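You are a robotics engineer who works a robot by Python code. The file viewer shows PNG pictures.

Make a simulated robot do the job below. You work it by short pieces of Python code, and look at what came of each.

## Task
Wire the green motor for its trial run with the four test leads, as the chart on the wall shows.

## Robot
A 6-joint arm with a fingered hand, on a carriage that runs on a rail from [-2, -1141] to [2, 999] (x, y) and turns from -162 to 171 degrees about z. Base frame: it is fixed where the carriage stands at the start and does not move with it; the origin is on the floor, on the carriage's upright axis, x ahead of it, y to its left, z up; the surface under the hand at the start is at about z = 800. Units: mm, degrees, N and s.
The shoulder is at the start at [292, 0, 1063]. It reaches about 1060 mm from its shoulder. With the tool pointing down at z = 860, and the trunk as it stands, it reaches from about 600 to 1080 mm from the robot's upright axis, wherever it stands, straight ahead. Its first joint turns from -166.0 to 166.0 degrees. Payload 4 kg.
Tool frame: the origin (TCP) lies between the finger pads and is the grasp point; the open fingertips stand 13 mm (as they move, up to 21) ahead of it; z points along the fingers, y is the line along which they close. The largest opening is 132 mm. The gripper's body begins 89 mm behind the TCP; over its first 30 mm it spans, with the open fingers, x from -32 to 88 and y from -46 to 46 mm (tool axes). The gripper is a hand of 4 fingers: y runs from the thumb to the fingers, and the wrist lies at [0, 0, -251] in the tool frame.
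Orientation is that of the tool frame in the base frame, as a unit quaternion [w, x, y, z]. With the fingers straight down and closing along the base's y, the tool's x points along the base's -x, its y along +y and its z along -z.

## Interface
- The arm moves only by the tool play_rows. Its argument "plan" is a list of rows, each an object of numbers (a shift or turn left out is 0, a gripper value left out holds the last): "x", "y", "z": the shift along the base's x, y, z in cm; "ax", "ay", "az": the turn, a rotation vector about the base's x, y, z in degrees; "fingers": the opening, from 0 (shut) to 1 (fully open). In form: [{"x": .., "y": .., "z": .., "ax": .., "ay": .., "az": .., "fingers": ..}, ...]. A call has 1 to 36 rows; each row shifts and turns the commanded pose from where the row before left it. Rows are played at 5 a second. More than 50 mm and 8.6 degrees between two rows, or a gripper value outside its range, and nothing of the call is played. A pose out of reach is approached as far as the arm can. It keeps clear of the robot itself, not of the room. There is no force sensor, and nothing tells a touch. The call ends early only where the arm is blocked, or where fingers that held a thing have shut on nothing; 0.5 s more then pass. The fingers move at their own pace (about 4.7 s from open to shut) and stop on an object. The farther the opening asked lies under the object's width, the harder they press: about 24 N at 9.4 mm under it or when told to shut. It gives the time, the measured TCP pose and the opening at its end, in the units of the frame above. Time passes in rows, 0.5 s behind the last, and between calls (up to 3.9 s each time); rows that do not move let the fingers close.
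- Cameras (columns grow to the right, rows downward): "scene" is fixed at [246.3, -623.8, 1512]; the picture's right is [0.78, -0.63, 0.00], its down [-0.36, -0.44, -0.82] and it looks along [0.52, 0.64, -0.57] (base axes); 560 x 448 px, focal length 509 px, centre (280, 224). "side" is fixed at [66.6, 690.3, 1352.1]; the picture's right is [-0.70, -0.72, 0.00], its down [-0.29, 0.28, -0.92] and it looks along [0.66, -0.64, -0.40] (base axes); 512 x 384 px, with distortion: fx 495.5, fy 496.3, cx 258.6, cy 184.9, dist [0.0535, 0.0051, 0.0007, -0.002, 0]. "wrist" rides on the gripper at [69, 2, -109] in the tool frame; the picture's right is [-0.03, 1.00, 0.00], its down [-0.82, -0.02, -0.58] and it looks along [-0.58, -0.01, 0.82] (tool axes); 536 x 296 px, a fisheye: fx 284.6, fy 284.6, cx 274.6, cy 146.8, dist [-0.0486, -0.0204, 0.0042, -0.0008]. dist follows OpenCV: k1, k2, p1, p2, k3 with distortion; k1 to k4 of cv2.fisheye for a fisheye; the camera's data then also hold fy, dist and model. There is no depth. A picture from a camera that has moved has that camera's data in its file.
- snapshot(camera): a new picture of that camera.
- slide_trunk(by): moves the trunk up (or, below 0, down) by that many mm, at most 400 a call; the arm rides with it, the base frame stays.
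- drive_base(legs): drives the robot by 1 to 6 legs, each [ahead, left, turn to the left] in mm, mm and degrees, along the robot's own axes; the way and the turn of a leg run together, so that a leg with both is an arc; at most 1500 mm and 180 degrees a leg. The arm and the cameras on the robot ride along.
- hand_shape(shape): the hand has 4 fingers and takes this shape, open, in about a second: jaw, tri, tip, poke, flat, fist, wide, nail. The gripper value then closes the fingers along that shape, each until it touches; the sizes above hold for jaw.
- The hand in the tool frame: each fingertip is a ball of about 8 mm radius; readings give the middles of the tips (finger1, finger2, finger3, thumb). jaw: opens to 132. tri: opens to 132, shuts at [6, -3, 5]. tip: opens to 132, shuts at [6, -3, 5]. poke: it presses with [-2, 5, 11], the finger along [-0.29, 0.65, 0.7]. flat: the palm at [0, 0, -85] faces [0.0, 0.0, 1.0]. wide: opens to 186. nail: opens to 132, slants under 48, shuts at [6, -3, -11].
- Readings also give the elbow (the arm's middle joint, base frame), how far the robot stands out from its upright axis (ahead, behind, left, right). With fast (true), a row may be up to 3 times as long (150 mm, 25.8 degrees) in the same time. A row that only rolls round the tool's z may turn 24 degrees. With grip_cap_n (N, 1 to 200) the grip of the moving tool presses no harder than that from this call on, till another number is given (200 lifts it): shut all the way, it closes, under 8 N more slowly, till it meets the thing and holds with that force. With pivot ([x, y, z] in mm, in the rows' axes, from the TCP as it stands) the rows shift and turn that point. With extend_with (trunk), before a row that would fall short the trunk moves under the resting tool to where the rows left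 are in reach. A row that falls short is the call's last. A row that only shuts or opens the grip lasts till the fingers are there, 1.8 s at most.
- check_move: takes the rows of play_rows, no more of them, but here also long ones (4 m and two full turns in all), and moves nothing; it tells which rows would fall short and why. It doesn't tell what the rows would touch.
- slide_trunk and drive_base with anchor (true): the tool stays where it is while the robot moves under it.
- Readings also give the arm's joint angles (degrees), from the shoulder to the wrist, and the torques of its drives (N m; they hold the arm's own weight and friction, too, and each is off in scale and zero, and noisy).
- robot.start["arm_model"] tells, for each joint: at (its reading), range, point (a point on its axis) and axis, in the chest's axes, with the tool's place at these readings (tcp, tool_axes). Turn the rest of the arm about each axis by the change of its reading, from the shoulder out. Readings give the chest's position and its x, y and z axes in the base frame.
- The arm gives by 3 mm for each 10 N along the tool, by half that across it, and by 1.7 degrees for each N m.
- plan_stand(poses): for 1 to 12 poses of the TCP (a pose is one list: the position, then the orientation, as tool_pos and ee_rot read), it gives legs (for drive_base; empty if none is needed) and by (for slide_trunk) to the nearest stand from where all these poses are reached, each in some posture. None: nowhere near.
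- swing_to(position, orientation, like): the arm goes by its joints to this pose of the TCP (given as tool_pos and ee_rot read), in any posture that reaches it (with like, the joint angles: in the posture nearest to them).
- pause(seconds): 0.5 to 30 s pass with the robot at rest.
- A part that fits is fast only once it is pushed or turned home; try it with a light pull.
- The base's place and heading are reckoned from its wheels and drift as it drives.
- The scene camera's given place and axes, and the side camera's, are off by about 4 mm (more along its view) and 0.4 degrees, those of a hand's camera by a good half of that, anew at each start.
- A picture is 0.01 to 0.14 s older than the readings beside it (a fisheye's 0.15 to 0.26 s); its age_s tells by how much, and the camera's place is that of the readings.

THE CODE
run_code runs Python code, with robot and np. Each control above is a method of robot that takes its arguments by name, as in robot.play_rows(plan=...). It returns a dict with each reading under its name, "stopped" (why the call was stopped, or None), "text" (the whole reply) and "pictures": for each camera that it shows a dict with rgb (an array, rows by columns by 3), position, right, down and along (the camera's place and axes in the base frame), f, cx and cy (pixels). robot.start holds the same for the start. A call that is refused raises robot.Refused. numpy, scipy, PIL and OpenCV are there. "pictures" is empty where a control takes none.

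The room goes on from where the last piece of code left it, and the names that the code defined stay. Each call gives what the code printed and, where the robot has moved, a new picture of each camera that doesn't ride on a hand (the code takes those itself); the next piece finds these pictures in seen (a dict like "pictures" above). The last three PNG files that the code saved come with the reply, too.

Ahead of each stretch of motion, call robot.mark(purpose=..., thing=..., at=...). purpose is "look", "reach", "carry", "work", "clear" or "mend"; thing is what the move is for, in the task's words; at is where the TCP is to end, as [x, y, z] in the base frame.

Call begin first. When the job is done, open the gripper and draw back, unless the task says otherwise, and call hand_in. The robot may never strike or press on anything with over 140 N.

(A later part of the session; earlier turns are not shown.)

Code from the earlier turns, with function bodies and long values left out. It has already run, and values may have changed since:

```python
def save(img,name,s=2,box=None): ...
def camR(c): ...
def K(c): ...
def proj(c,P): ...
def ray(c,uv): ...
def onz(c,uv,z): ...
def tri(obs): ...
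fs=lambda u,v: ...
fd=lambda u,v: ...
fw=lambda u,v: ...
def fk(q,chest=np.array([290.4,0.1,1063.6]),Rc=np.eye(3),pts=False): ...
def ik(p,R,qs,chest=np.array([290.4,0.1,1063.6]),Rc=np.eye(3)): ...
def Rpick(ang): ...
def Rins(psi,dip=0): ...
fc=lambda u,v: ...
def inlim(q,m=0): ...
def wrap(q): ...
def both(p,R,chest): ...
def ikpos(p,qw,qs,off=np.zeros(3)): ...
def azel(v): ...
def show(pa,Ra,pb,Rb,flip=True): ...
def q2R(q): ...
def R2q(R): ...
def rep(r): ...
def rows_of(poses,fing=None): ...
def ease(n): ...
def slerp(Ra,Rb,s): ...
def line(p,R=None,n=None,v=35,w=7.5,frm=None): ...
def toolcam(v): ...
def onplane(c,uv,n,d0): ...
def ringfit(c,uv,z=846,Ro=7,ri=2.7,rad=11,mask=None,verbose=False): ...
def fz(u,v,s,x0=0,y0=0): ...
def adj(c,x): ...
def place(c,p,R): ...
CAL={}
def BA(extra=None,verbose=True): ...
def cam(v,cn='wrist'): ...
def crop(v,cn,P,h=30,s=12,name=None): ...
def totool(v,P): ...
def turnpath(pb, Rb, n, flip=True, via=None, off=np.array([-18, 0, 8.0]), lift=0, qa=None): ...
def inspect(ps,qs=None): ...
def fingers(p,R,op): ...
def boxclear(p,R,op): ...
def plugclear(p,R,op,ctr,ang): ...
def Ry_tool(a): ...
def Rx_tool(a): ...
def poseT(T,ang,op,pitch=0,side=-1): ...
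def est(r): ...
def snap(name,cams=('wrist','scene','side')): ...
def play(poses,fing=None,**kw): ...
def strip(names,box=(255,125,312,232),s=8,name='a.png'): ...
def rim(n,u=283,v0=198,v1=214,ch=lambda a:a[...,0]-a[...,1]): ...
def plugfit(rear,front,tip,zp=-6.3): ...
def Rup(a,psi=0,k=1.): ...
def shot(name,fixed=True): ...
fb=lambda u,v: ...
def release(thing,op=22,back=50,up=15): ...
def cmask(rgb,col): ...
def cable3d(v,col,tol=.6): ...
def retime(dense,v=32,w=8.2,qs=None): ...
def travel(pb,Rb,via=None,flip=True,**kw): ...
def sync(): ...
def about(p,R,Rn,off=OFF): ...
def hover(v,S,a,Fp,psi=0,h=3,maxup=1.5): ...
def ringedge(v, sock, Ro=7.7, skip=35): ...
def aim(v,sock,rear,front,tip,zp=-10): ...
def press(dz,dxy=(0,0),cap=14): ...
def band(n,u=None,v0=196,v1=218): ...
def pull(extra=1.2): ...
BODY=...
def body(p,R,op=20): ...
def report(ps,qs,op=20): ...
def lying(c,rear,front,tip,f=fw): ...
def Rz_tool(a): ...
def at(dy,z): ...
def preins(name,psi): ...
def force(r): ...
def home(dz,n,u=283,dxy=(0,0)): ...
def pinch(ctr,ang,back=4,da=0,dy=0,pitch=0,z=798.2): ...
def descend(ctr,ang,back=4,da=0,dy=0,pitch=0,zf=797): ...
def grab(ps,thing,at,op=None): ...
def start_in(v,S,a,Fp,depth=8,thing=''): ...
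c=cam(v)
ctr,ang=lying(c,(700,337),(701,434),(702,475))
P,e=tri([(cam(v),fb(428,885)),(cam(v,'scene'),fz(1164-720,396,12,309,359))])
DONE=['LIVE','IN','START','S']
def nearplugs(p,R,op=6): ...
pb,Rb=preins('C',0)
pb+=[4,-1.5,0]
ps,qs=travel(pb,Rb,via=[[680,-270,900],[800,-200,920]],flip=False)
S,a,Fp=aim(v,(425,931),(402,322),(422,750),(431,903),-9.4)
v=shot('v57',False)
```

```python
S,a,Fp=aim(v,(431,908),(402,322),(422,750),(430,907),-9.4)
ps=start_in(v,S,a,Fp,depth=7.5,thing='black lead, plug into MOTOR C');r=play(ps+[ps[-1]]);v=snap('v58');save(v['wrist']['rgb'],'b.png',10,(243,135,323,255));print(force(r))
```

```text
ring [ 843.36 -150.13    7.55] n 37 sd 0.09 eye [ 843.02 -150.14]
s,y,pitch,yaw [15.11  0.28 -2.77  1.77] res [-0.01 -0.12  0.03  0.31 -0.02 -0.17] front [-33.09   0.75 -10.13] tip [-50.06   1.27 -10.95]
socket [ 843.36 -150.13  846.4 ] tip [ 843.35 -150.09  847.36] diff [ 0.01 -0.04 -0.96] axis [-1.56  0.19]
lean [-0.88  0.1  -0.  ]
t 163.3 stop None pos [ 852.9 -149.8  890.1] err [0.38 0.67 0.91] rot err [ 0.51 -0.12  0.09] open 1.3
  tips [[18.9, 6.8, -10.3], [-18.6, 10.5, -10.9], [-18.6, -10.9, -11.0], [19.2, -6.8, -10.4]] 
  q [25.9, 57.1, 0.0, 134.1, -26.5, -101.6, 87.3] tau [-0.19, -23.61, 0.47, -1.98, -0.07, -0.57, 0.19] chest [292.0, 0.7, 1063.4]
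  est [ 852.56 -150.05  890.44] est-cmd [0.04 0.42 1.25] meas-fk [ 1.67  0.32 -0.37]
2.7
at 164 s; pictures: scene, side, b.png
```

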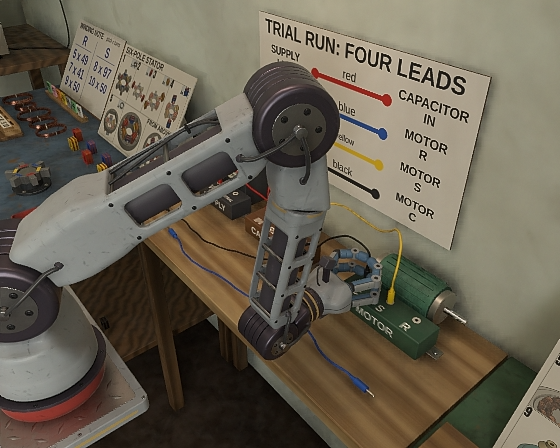

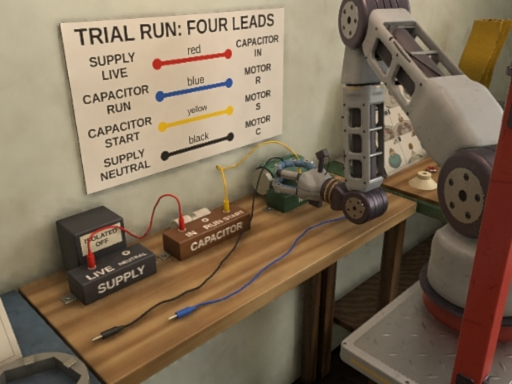

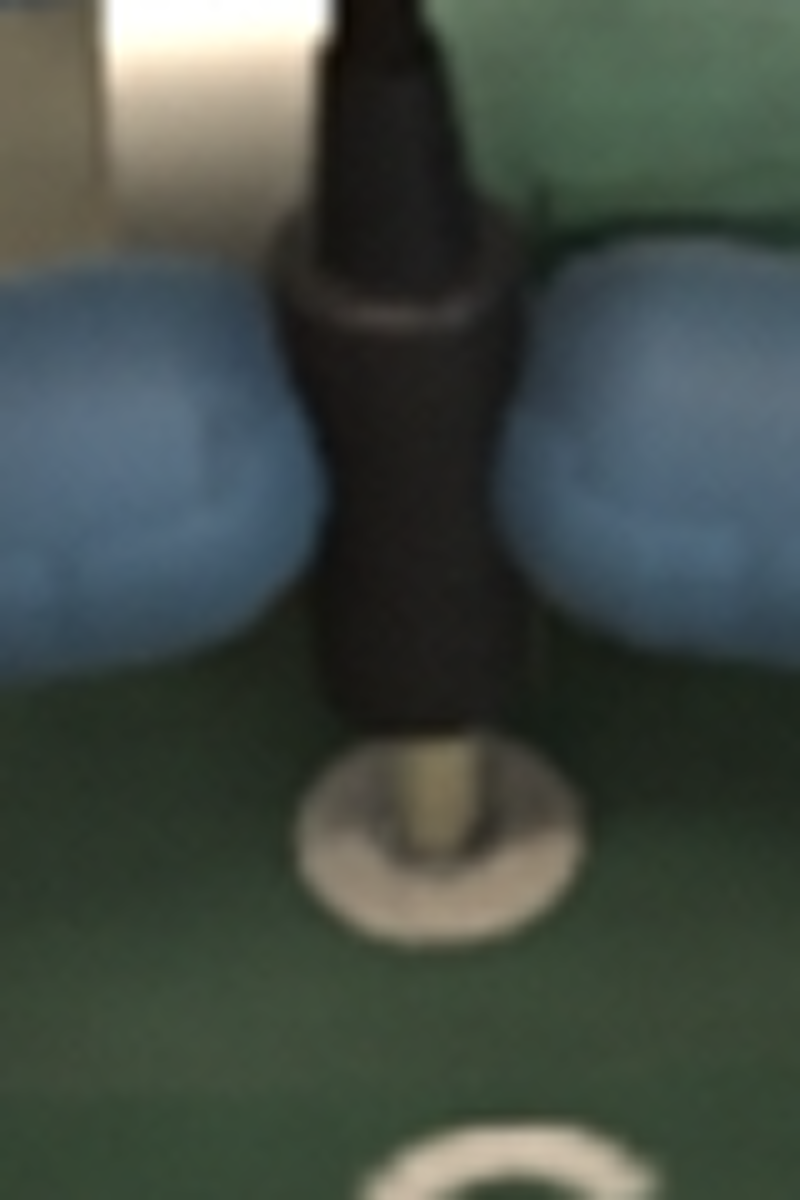

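```python
home(17.6,'v59',u=286,dxy=(0,-.3))
```

```text
t 165.6 stop None pos [ 851.9 -150.5  878. ] err [-0.62  0.27  6.41] rot err [ 0.43 -0.37  0.16] open 0.1
  tips [[18.9, 6.8, -10.3], [-18.2, 9.9, -10.8], [-18.6, -10.9, -11.0], [19.1, -6.9, -9.4]] 
  q [26.0, 59.4, 0.0, 132.9, -26.7, -102.7, 86.8] tau [-0.18, -15.69, 0.39, 0.82, 0.11, 2.7, 0.19] chest [291.6, 0.7, 1063.5]
  est [ 852.19 -150.8   877.17] est-cmd [-0.33 -0.03  5.57] meas-fk [0.62 0.41 1.59]
press N 15.7 band (np.float64(3.16), np.float64(208.58))
t 166.7 stop None pos [ 851.4 -149.2  878.4] err [-1.12  1.57 -0.39] rot err [ 0.43 -0.12  0.  ] open 0.1
  tips [[18.9, 6.8, -10.3], [-18.3, 11.5, -10.7], [-18.6, -10.9, -11.0], [19.1, -6.9, -9.4]] 
  q [26.0, 59.0, 0.0, 133.2, -26.7, -102.5, 86.8] tau [-0.08, -25.67, 0.35, -2.34, -0.35, -1.72, 0.19] chest [291.8, 1.1, 1062.6]
  est [ 851.66 -150.07  878.61] est-cmd [-0.86  0.71 -0.18] meas-fk [ 0.66  1.35 -0.14]
pull N -1.9 band (np.float64(3.08), np.float64(209.94))
at 167 s; pictures: scene, side, a.png
```

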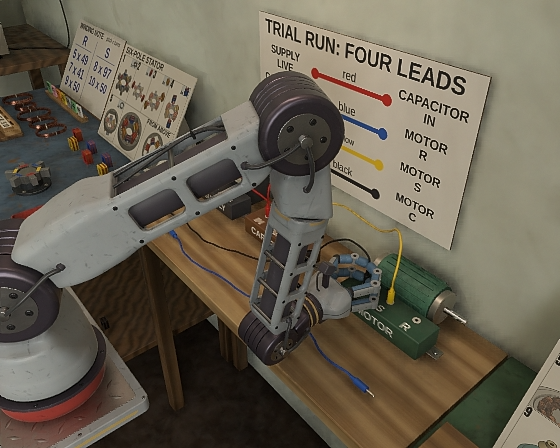

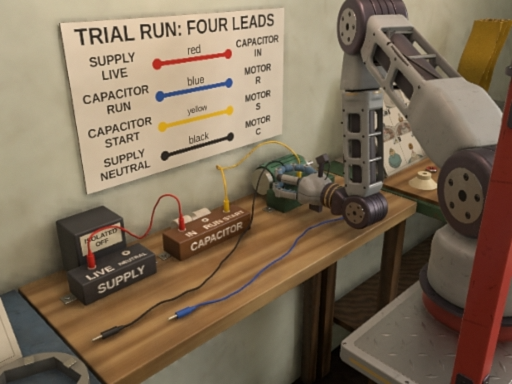

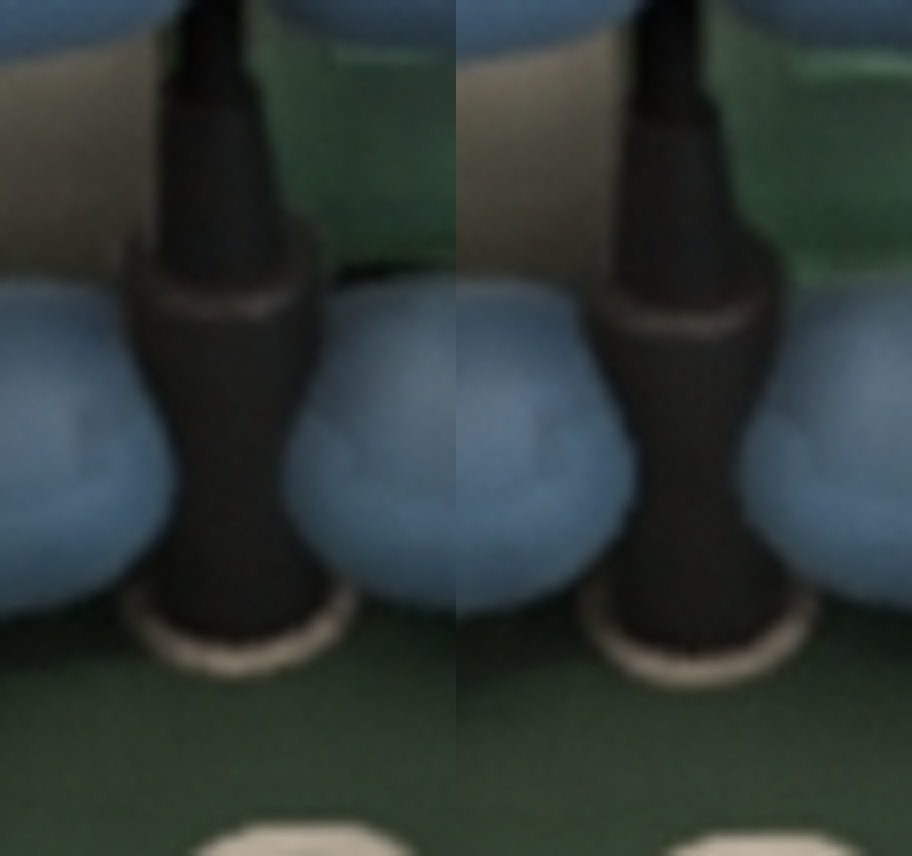

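```python
r=release('black lead, plug in MOTOR C',back=42);v=snap('v60');save(v['wrist']['rgb'],'a.png',2.5);DONE.append('C')
sync();ctr=np.array([689,-289,807.3]);pb,Rb=pinch(ctr,-91,3.5,z=826)
ps,qs=travel(pb,Rb,via=[[790,-165,925],[750,-280,905]],w=10);print([nearplugs(*x,20) for x in ps])
if report(ps,qs) and min(nearplugs(*x,20) for x in ps)>10:
    robot.mark(purpose='reach',thing='blue lead, right plug',at=[float(pb[0]),float(pb[1]),797.])
    r=play(ps+[ps[-1]]*2,18/132,fast=True);v=snap('v61');save(v['wrist']['rgb'],'w.png',2.5)
```

```text
t 169.3 stop None pos [ 810.5 -150.4  893.8] err [-0.02  0.36  1.01] rot err [ 0.52 -0.04  0.09] open 21.4
  tips [[17.7, 18.6, -11.0], [-18.4, 20.2, -11.5], [-18.4, -18.9, -10.7], [19.2, -19.6, -11.0]] 
  q [29.5, 57.3, 0.0, 139.7, -30.9, -106.3, 83.6] tau [0.13, -23.82, 0.25, -1.74, -0.2, -1.11, 0.18] chest [291.7, 1.2, 1062.6]
  est [ 810.14 -150.74  894.42] est-cmd [-0.38  0.01  1.63] meas-fk [ 1.71  0.47 -0.83]
[33, 33, 33, 33, 34, 36, 40, 39, 39, 41, 46, 54, 61, 69, 78, 85, 90, 93]
18 q3max 145.2 lim True every row is in reach
[(845, 808), (857, 808), (869, 809), (874, 809), (875, 809), (876, 808), (876, 806), (875, 803), (874, 800), (872, 797), (870, 793), (867, 787), (860, 782), (852, 776), (842, 768), (835, 761), (830, 756), (828, 754)]
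t 173.6 stop None pos [ 689.1 -266.6  825.6] err [-0.28  0.9  -0.4 ] rot err [-0.16 -0.32 -0.46] open 17.1
  tips [[17.7, 17.2, -11.1], [-17.9, 16.4, -11.3], [-18.1, -17.1, -10.6], [18.5, -16.7, -10.8]] 
  q [33.9, 34.1, 0.0, 118.8, 0.2, 26.9, -32.7] tau [0.55, -22.32, 0.4, -6.42, -0.05, -0.14, 0.27] chest [291.7, 1.2, 1062.7]
  est [ 689.1  -266.67  825.01] est-cmd [-0.28  0.83 -0.99] meas-fk [1.1  0.01 1.18]
at 174 s; pictures: scene, side, a.png, w.png
```

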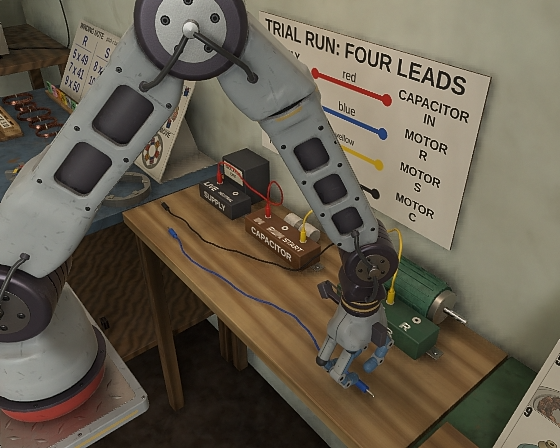

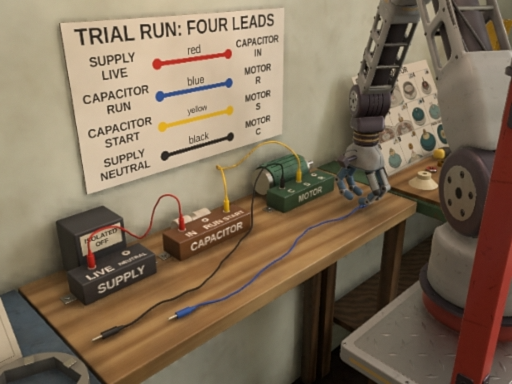

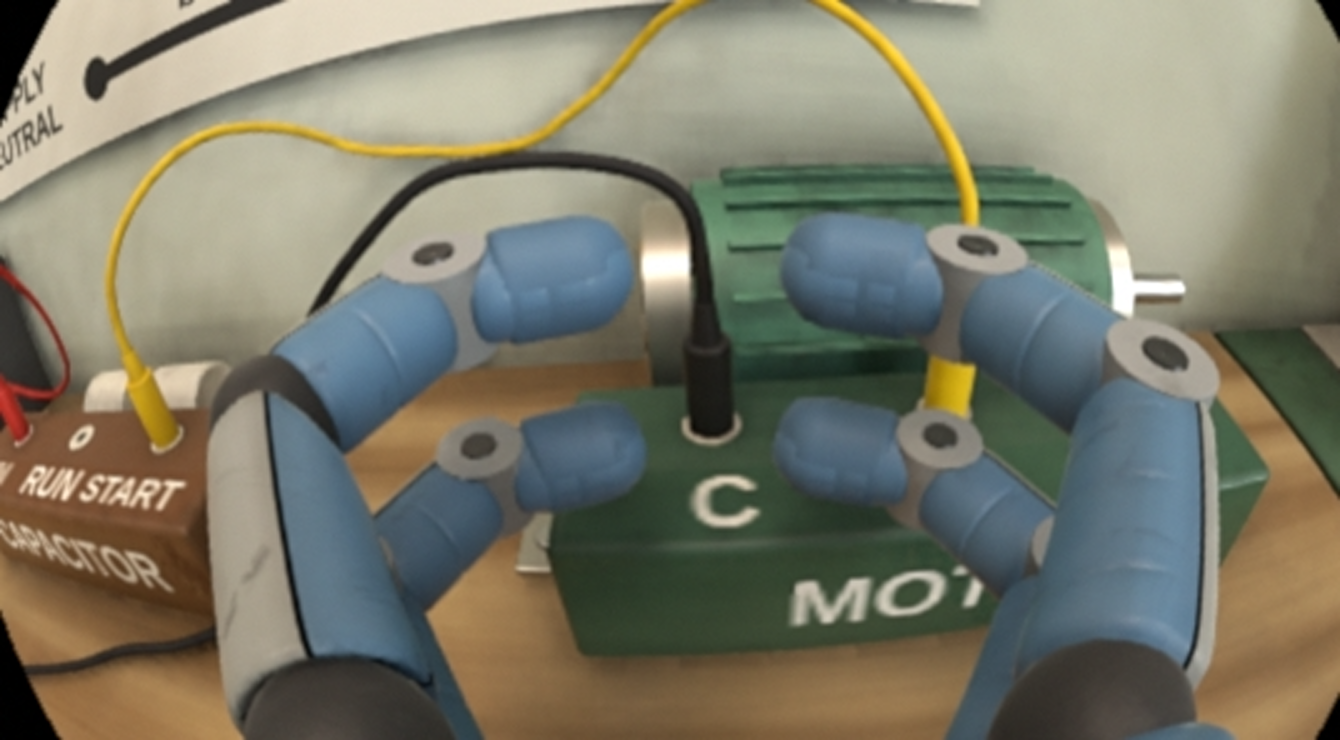

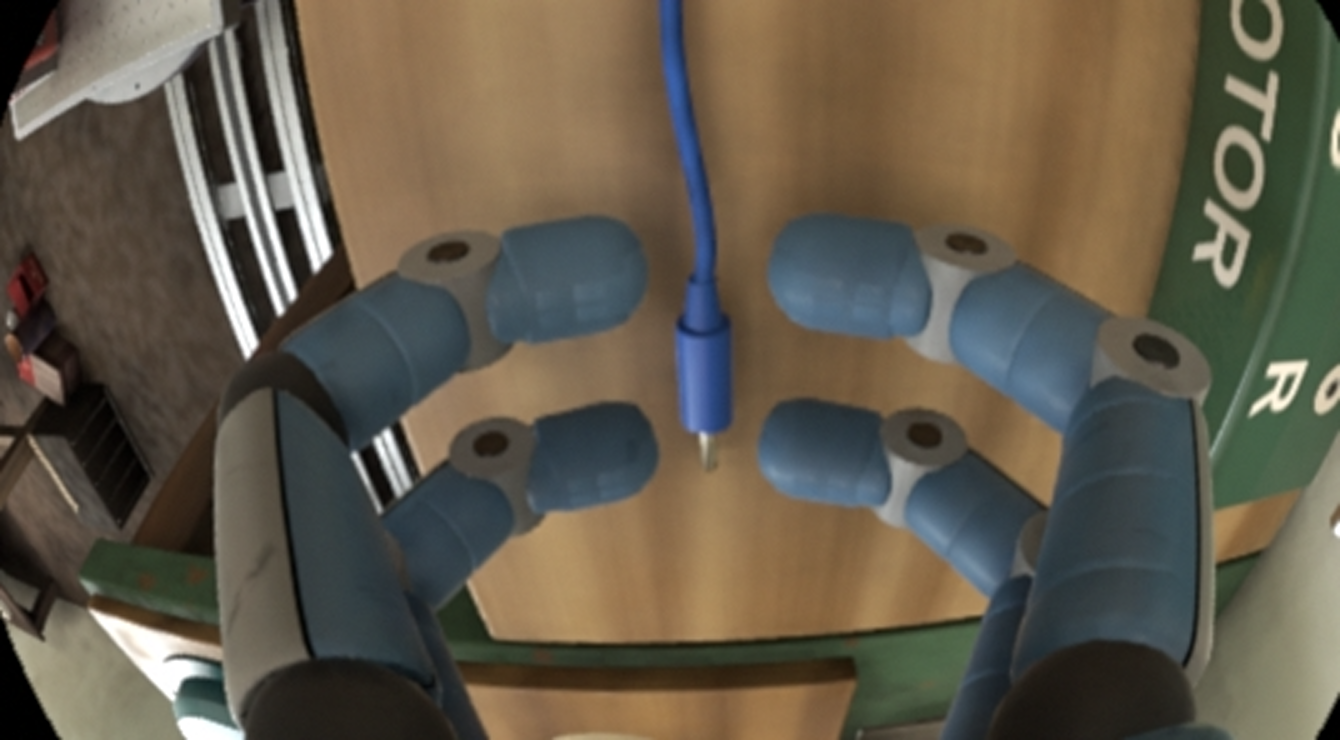

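```python
sync();c=cam(v);ctr,ang=lying(c,(703,334),(706,431),(708,471))
r=grab(descend(ctr,ang,3.5),'blue lead, right plug to MOTOR R',[853,-274,900]);v=shot('v62')
```

```text
ctr [ 688.5 -286.9  807.3] ang -90.2693185652195 len 25.430872925517328 16.887187756608427
t 175.3 stop None pos [ 689.5 -266.4  797.6] err [ 0.9 -1.   0.6] rot err [-0.   -0.32 -0.38] open 17.2
  tips [[17.7, 17.2, -11.1], [-17.9, 16.4, -11.3], [-18.1, -17.1, -10.6], [18.5, -16.7, -10.8]] 
  q [33.8, 37.3, 0.0, 118.9, 0.2, 23.5, -33.4] tau [0.21, -23.68, 0.41, -5.98, 0.18, 0.0, 0.13] chest [291.6, 1.2, 1062.7]
  est [ 689.42 -266.13  797.6 ] est-cmd [ 0.82 -0.73  0.6 ] meas-fk [ 1.23 -0.55  0.21]
t 177.3 stop None pos [ 689.4 -266.5  797.7] err [ 0.8 -1.1  0.7] rot err [-0.   -0.32 -0.38] open 2.5
  tips [[18.2, 7.3, -10.6], [-17.4, 10.7, -11.9], [-17.6, -12.0, -11.8], [19.3, -7.8, -10.9]] 
  q [33.9, 37.3, 0.0, 118.9, 0.2, 23.5, -33.4] tau [0.07, -23.64, 0.31, -5.94, -0.01, -0.09, 0.25] chest [291.6, 1.2, 1062.7]
  est [ 689.11 -266.59  797.64] est-cmd [ 0.51 -1.19  0.64] meas-fk [1.59 0.04 0.31]
t 178.7 stop None pos [ 689.7 -266.8  825.3] err [ 1.1 -1.4  0.3] rot err [-0.   -0.32 -0.38] open 2.7
  tips [[18.2, 7.3, -10.6], [-17.4, 10.7, -11.9], [-17.6, -12.0, -11.8], [19.3, -7.8, -10.9]] 
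  q [33.8, 34.0, 0.0, 118.9, 0.2, 26.8, -33.3] tau [0.05, -22.76, 0.36, -6.83, 0.09, 0.0, 0.14] chest [291.7, 1.2, 1062.7]
  est [ 689.55 -266.29  825.17] est-cmd [ 0.95 -0.89  0.17] meas-fk [ 1.35 -0.95  0.41]
side crop origin 338 164 scale 12
scene crop origin 338 351 scale 12
at 179 s; pictures: scene, side, w.png, b.png, a.png
```

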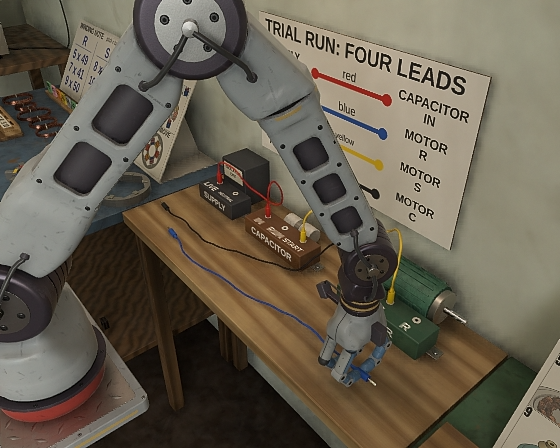

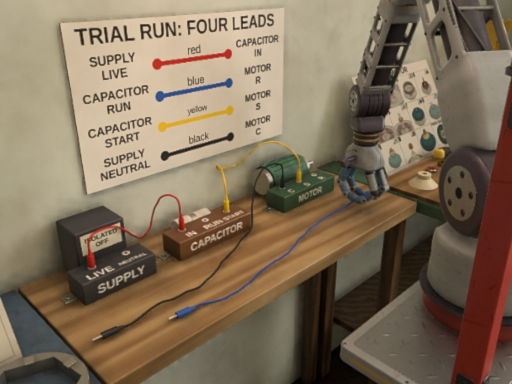

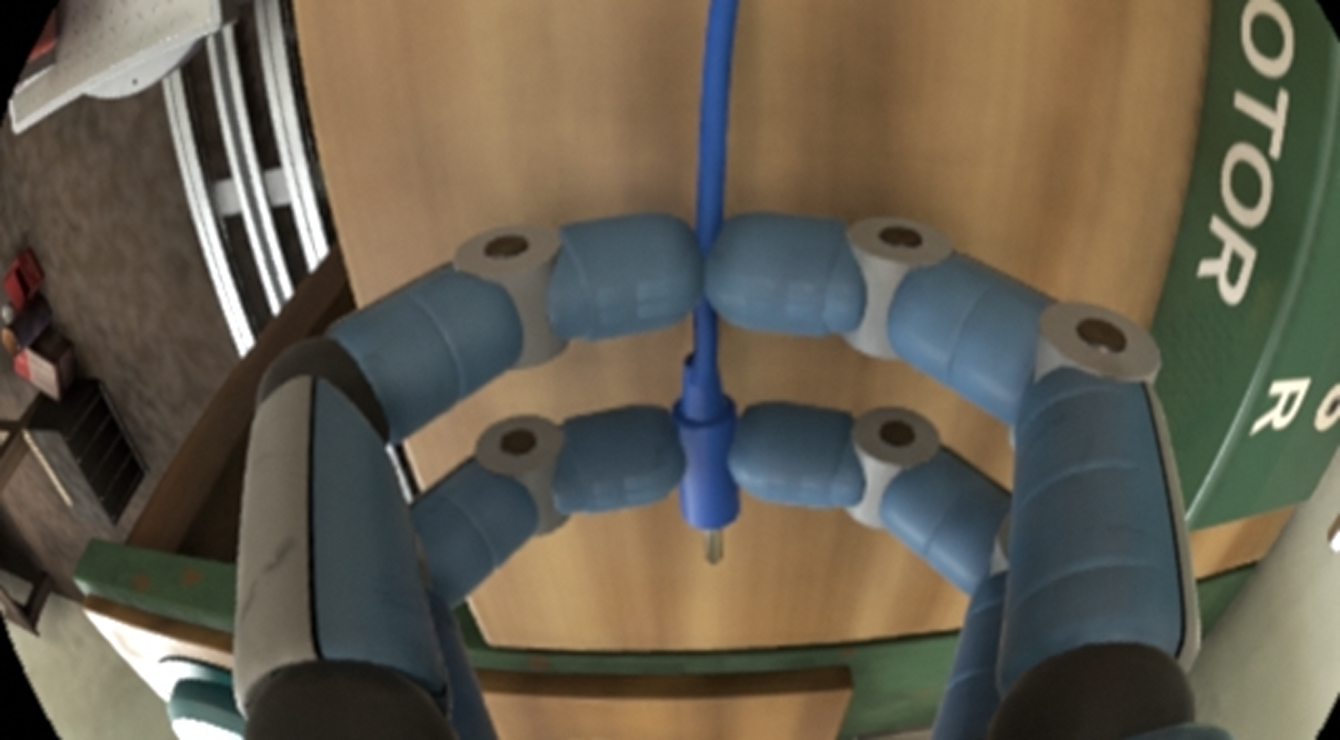

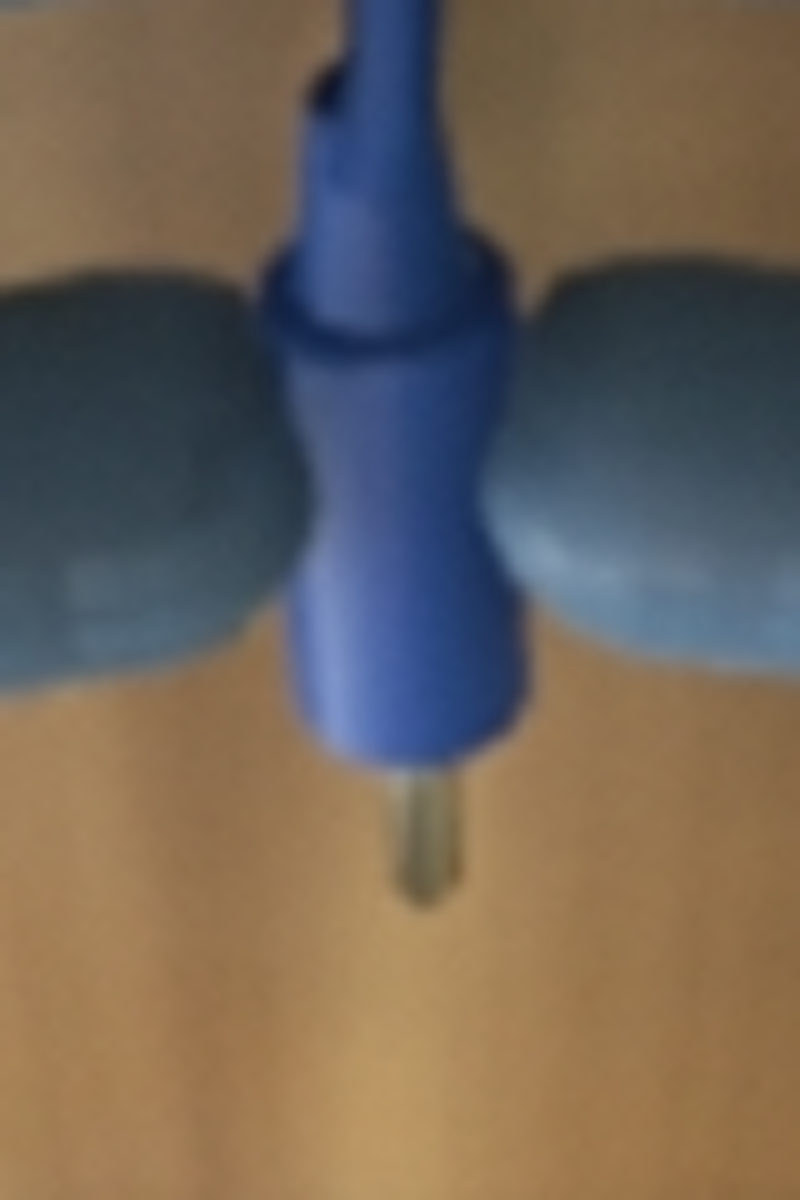

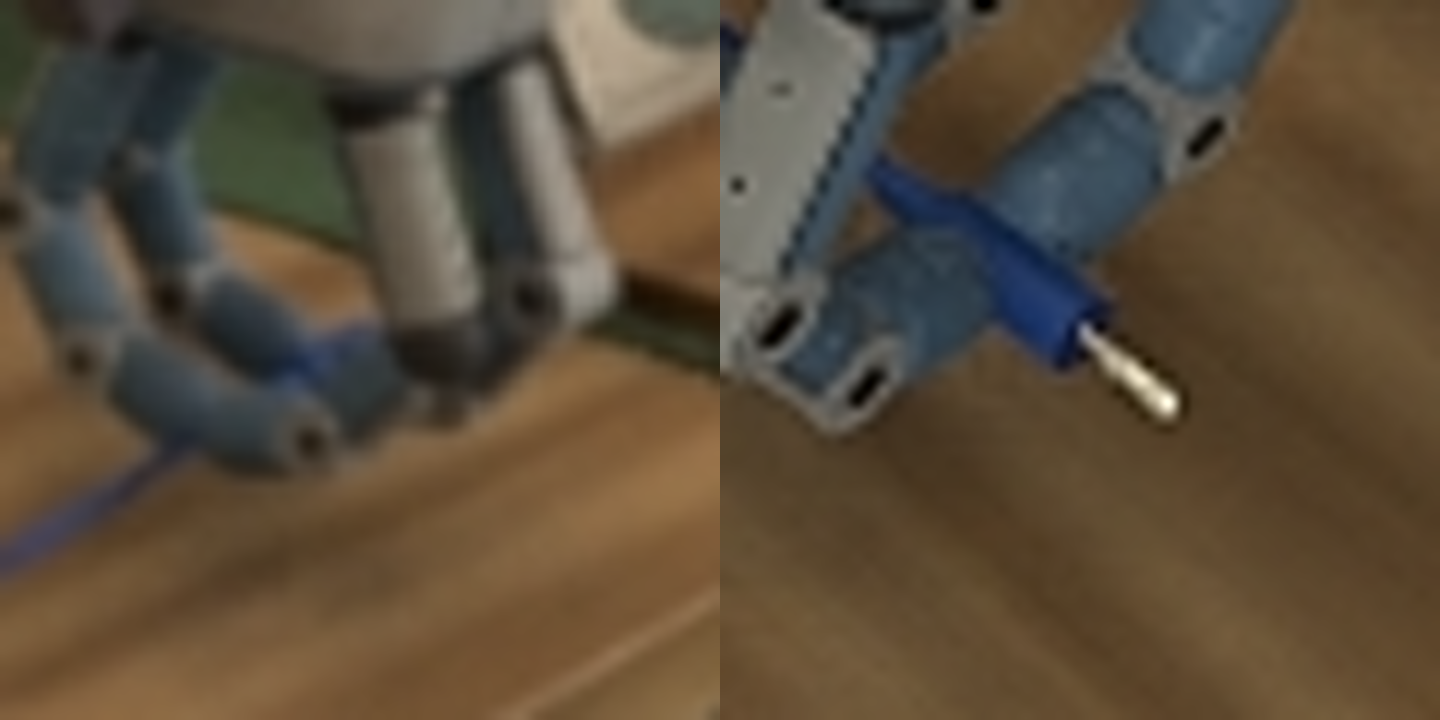

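```python
a,Fp=plugfit(fb(386,355),fb(412,772),fb(425,912),-9.3)
P,e=tri([(cam(v),fb(425,897)),(cam(v,'scene'),fz(1174-720,414,12,338,351))]);print(totool(v,P),e)
sync();pb,Rb=preins('R',0);pb+=[3,-1.5,0]
ps,qs=travel(pb,Rb,via=[[700,-280,900],[785,-278,915]],flip=False)
print(qs[-1],[round(q[5]) for q in qs],min(boxclear(*x,6) for x in ps),[nearplugs(*x) for x in ps])
if report(ps,qs,6) and min(nearplugs(*x) for x in ps)>10:
    r=play(ps+[ps[-1]]*2);v=shot('v63')
```

```text
s,y,pitch,yaw [16.71 -0.38 -1.46  2.35] res [-0.03  0.05  0.1  -0.13 -0.07  0.08] front [-34.69   0.31  -9.73] tip [-51.67   1.   -10.16]
[-50.68   0.91 -10.69] [-0.25 -0.15  0.73 -0.43]
[ 42.57  52.35   0.   126.95 -42.57 -89.48  90.47] [25, 21, 16, 8, 1, -7, -14, -20, -28, -34, -42, -48, -54, -60, -66, -71, -77, -83, -86, -88, -89] 42.64520429117859 [96, 95, 94, 91, 89, 87, 85, 81, 76, 70, 63, 55, 48, 42, 36, 31, 28, 26, 26, 26, 26]
21 q3max 138.2 lim True every row is in reach
[(829, 749), (834, 750), (840, 752), (849, 755), (857, 758), (865, 762), (870, 765), (873, 771), (876, 778), (878, 784), (879, 790), (881, 798), (883, 805), (884, 812), (886, 817), (887, 823), (888, 828), (885, 832), (877, 835), (870, 837), (865, 838)]
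t 183.3 stop None pos [ 838.5 -274.1  914. ] err [-1.49 -0.26 -1.41] rot err [0.24 0.08 0.08] open 2.7
  tips [[18.2, 7.3, -10.6], [-17.4, 10.7, -11.9], [-17.6, -12.0, -11.8], [19.3, -7.8, -10.9]] 
  q [42.7, 52.4, 0.0, 127.0, -42.8, -89.4, 90.8] tau [-0.26, -26.04, 0.38, -3.99, 0.12, -1.29, 0.15] chest [291.7, 1.2, 1062.7]
  est [ 839.48 -273.98  914.33] est-cmd [-0.52 -0.14 -1.08] meas-fk [-0.53 -0.3  -0.35]
side crop origin 287 134 scale 12
scene crop origin 386 279 scale 12
at 183 s; pictures: scene, side, w.png, b.png, a.png
```

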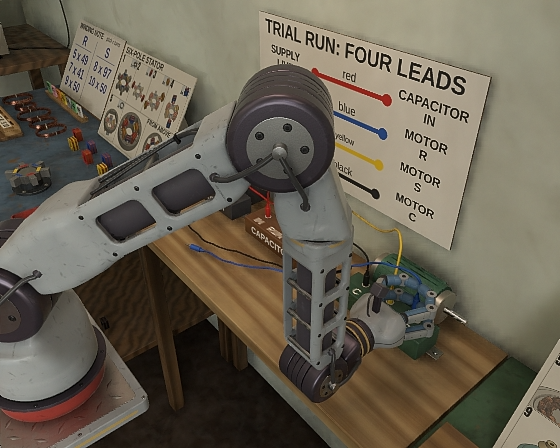

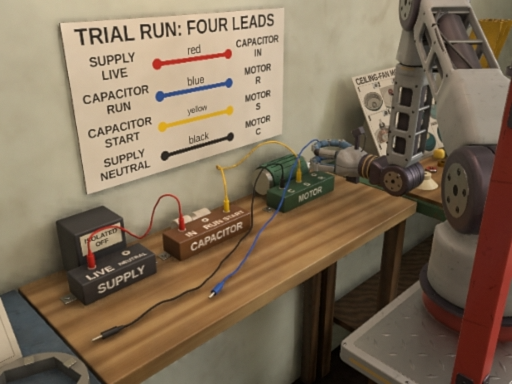

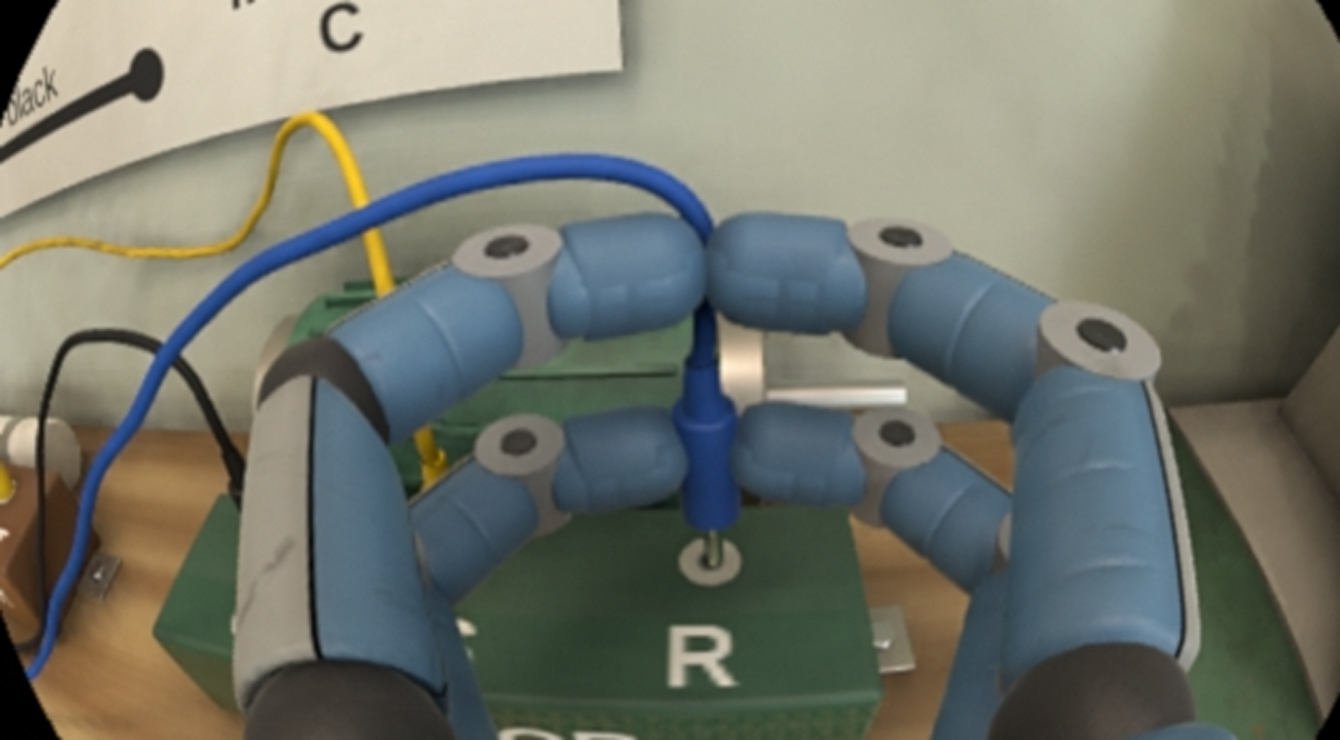

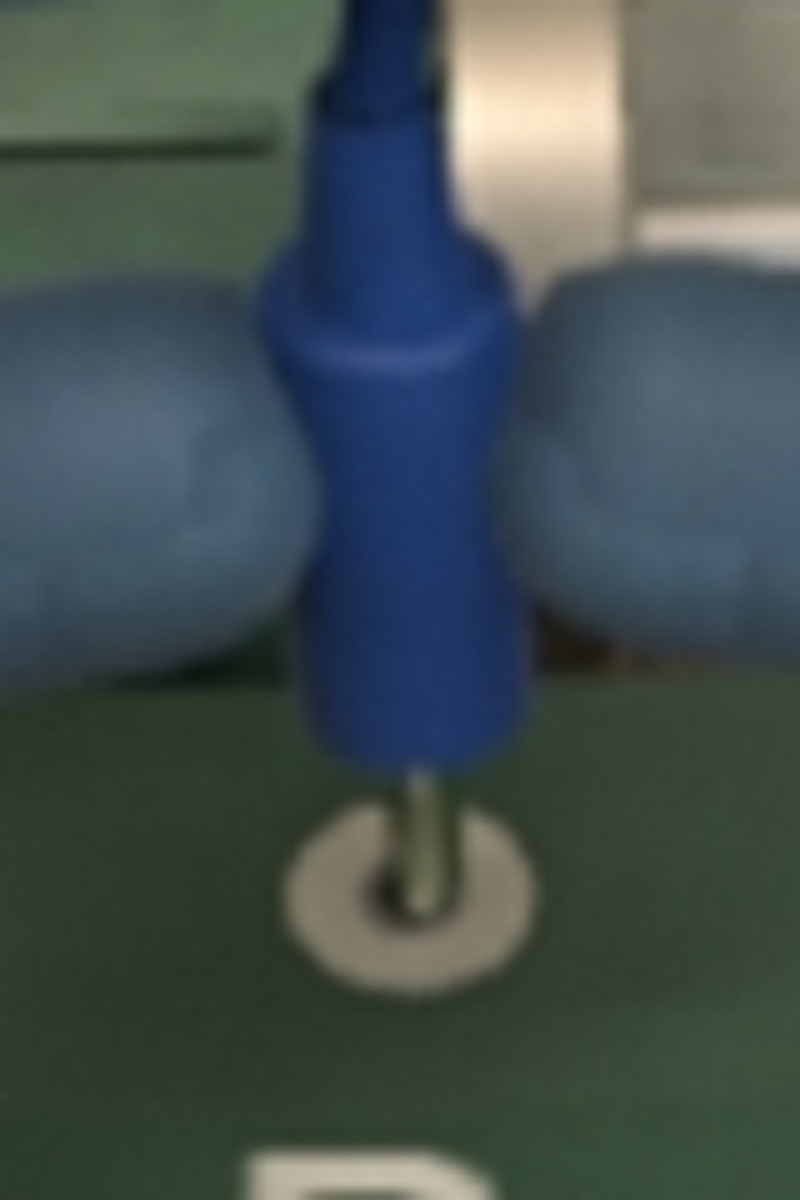

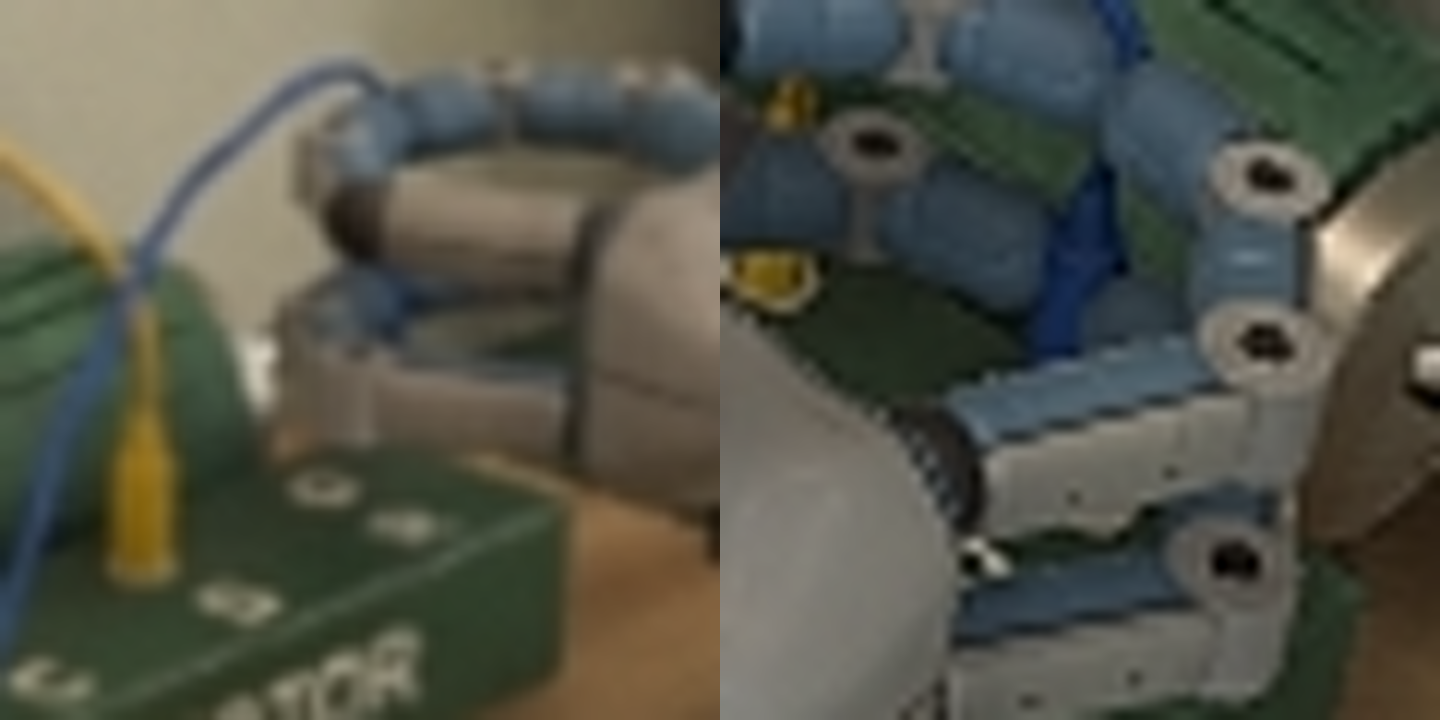

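```python
S,a,Fp=aim(v,(411,895),(390,358),(416,775),(425,922),-9.3); r=hover(v,S,a,Fp,psi=0,h=2); v=shot('v64',False)
```

```text
ring [ 842.61 -274.12    7.61] n 37 sd 0.1 eye [ 842.45 -274.15]
s,y,pitch,yaw [16.98 -0.22 -2.13  2.16] res [ 0.02 -0.05 -0.07  0.14  0.05 -0.08] front [-34.95   0.42  -9.93] tip [-51.93   1.06 -10.56]
socket [ 842.61 -274.12  846.4 ] tip [ 828.81 -274.75  862.41] diff [ 13.81   0.63 -16.01] axis [-2.25 -1.83]
t 184.8 stop None pos [ 853.1 -274.4  900.5] err [ 1.17  0.91 -0.07] rot err [ 0.11 -0.12 -0.  ] open 2.7
  tips [[18.2, 7.3, -10.6], [-17.4, 10.7, -11.9], [-17.6, -12.0, -11.8], [19.3, -7.8, -10.9]] 
  q [41.6, 55.7, 0.0, 124.1, -41.7, -91.5, 92.4] tau [-0.21, -26.93, 0.57, -3.8, 0.12, -1.17, 0.15] chest [291.7, 1.2, 1062.7]
  est [ 852.8  -274.55  900.84] est-cmd [0.88 0.77 0.27] meas-fk [ 1.6   0.15 -0.36]
at 185 s; pictures: scene, side, w.png, b.png
```

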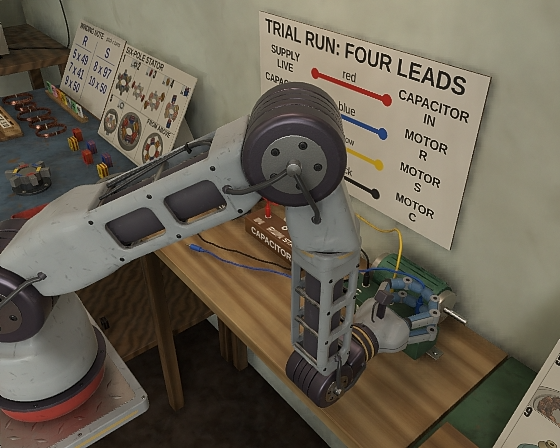

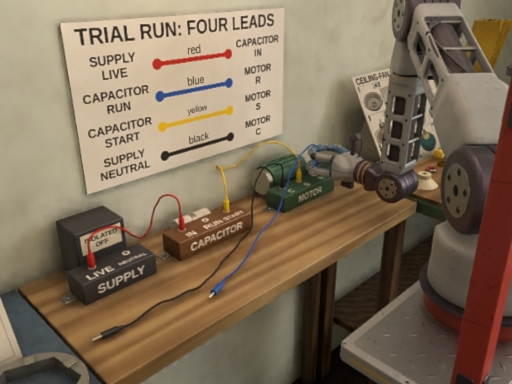

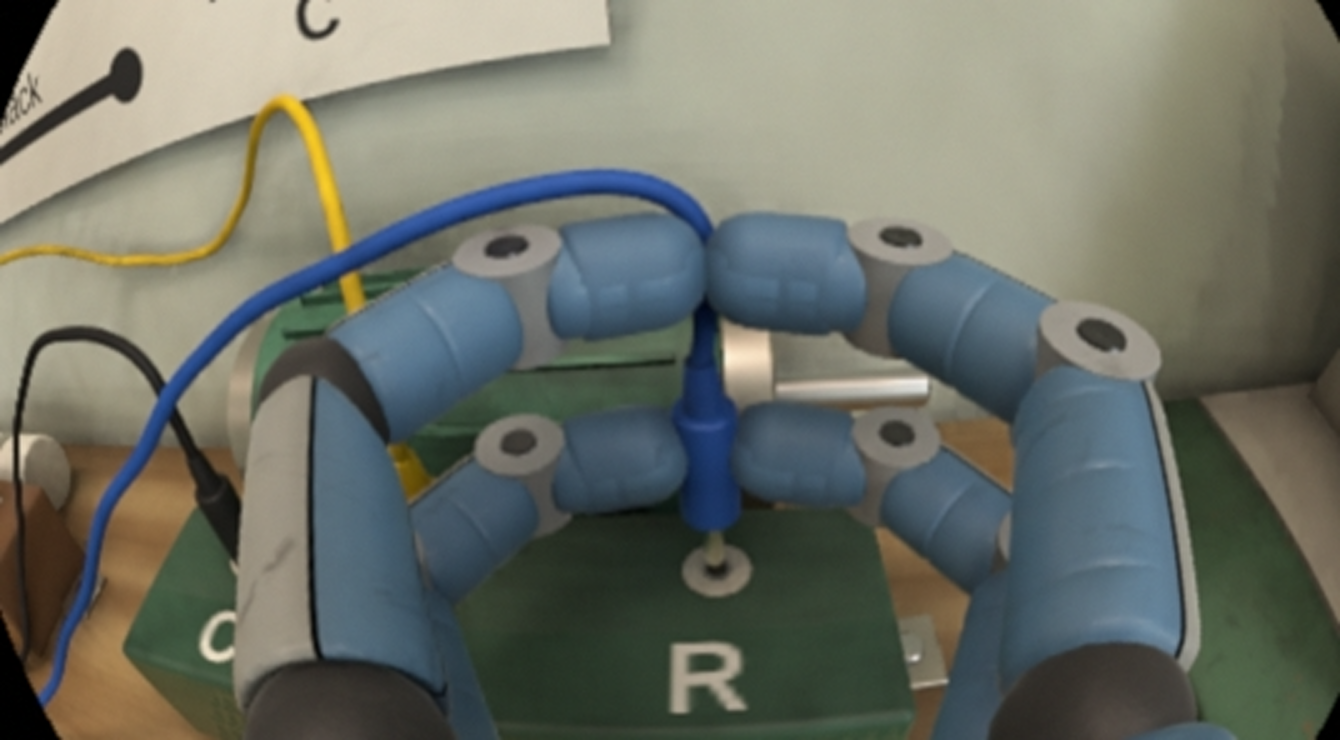

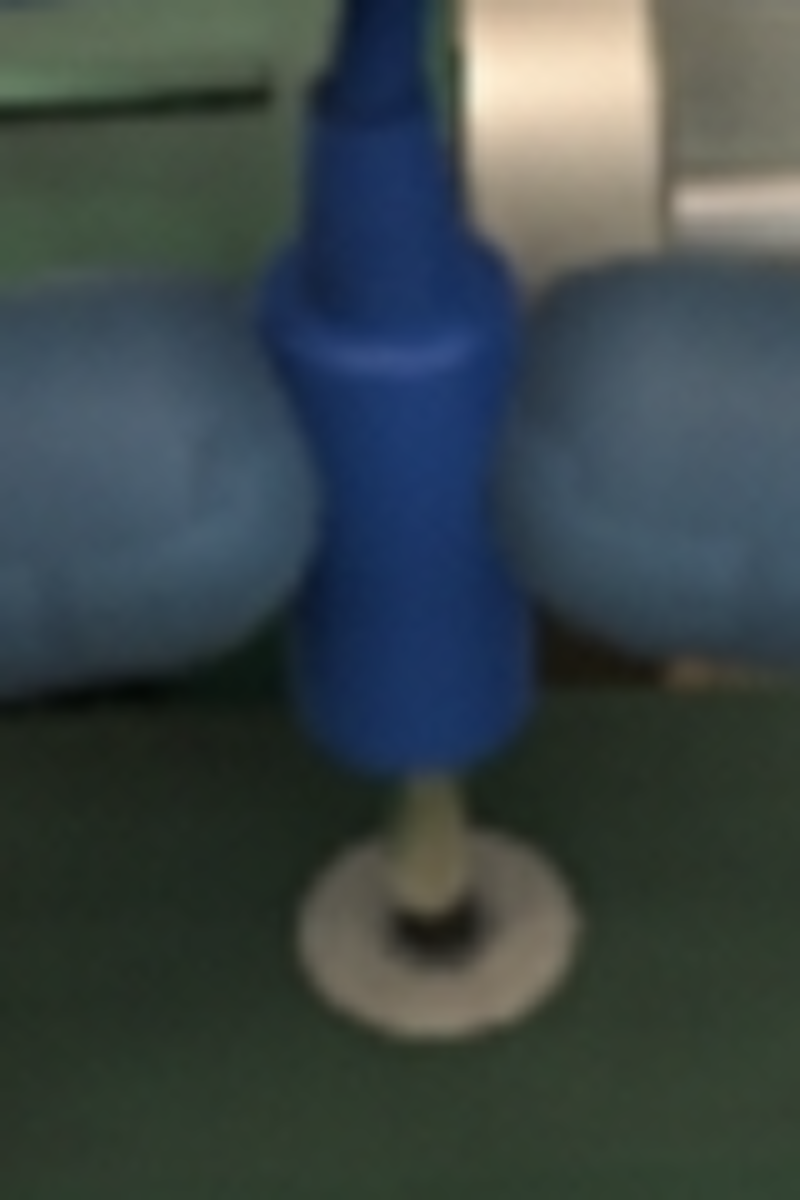

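```python
S,a,Fp=aim(v,(437,930),(390,358),(417,775),(427,920),-9.3)
ps=start_in(v,S,a,Fp,depth=7.5,thing='blue lead plug into MOTOR R')
r=play(ps+[ps[-1]]); v=snap('v65'); save(v['wrist']['rgb'],'b.png',10,(243,135,323,255)); force(r)
```

```text
ring [ 844.14 -274.14    7.59] n 37 sd 0.07 eye [ 843.94 -274.12]
s,y,pitch,yaw [16.96 -0.21 -1.97  2.3 ] res [ 0.02 -0.02 -0.05  0.06  0.03 -0.03] front [-34.93   0.48  -9.88] tip [-51.91   1.16 -10.47]
socket [ 844.14 -274.14  846.4 ] tip [ 843.82 -273.66  848.64] diff [ 0.31 -0.48 -2.24] axis [-0.33 -0.03]
lean [-0.2  -0.02 -0.  ]
t 186.1 stop None pos [ 854.3 -276.   892.4] err [ 1.31 -0.95  1.31] rot err [ 0.19 -0.12  0.08] open 2.7
  tips [[18.2, 7.3, -10.6], [-17.4, 10.7, -11.9], [-17.6, -12.0, -11.8], [19.3, -7.8, -10.9]] 
  q [41.6, 57.0, 0.0, 123.4, -41.7, -91.9, 92.1] tau [0.06, -24.89, 0.59, -3.77, 0.1, -0.53, 0.18] chest [291.6, 1.2, 1062.7]
  est [ 853.57 -275.47  892.12] est-cmd [ 0.58 -0.43  1.02] meas-fk [ 2.32 -0.98  0.67]
at 186 s; pictures: scene, side, b.png
```

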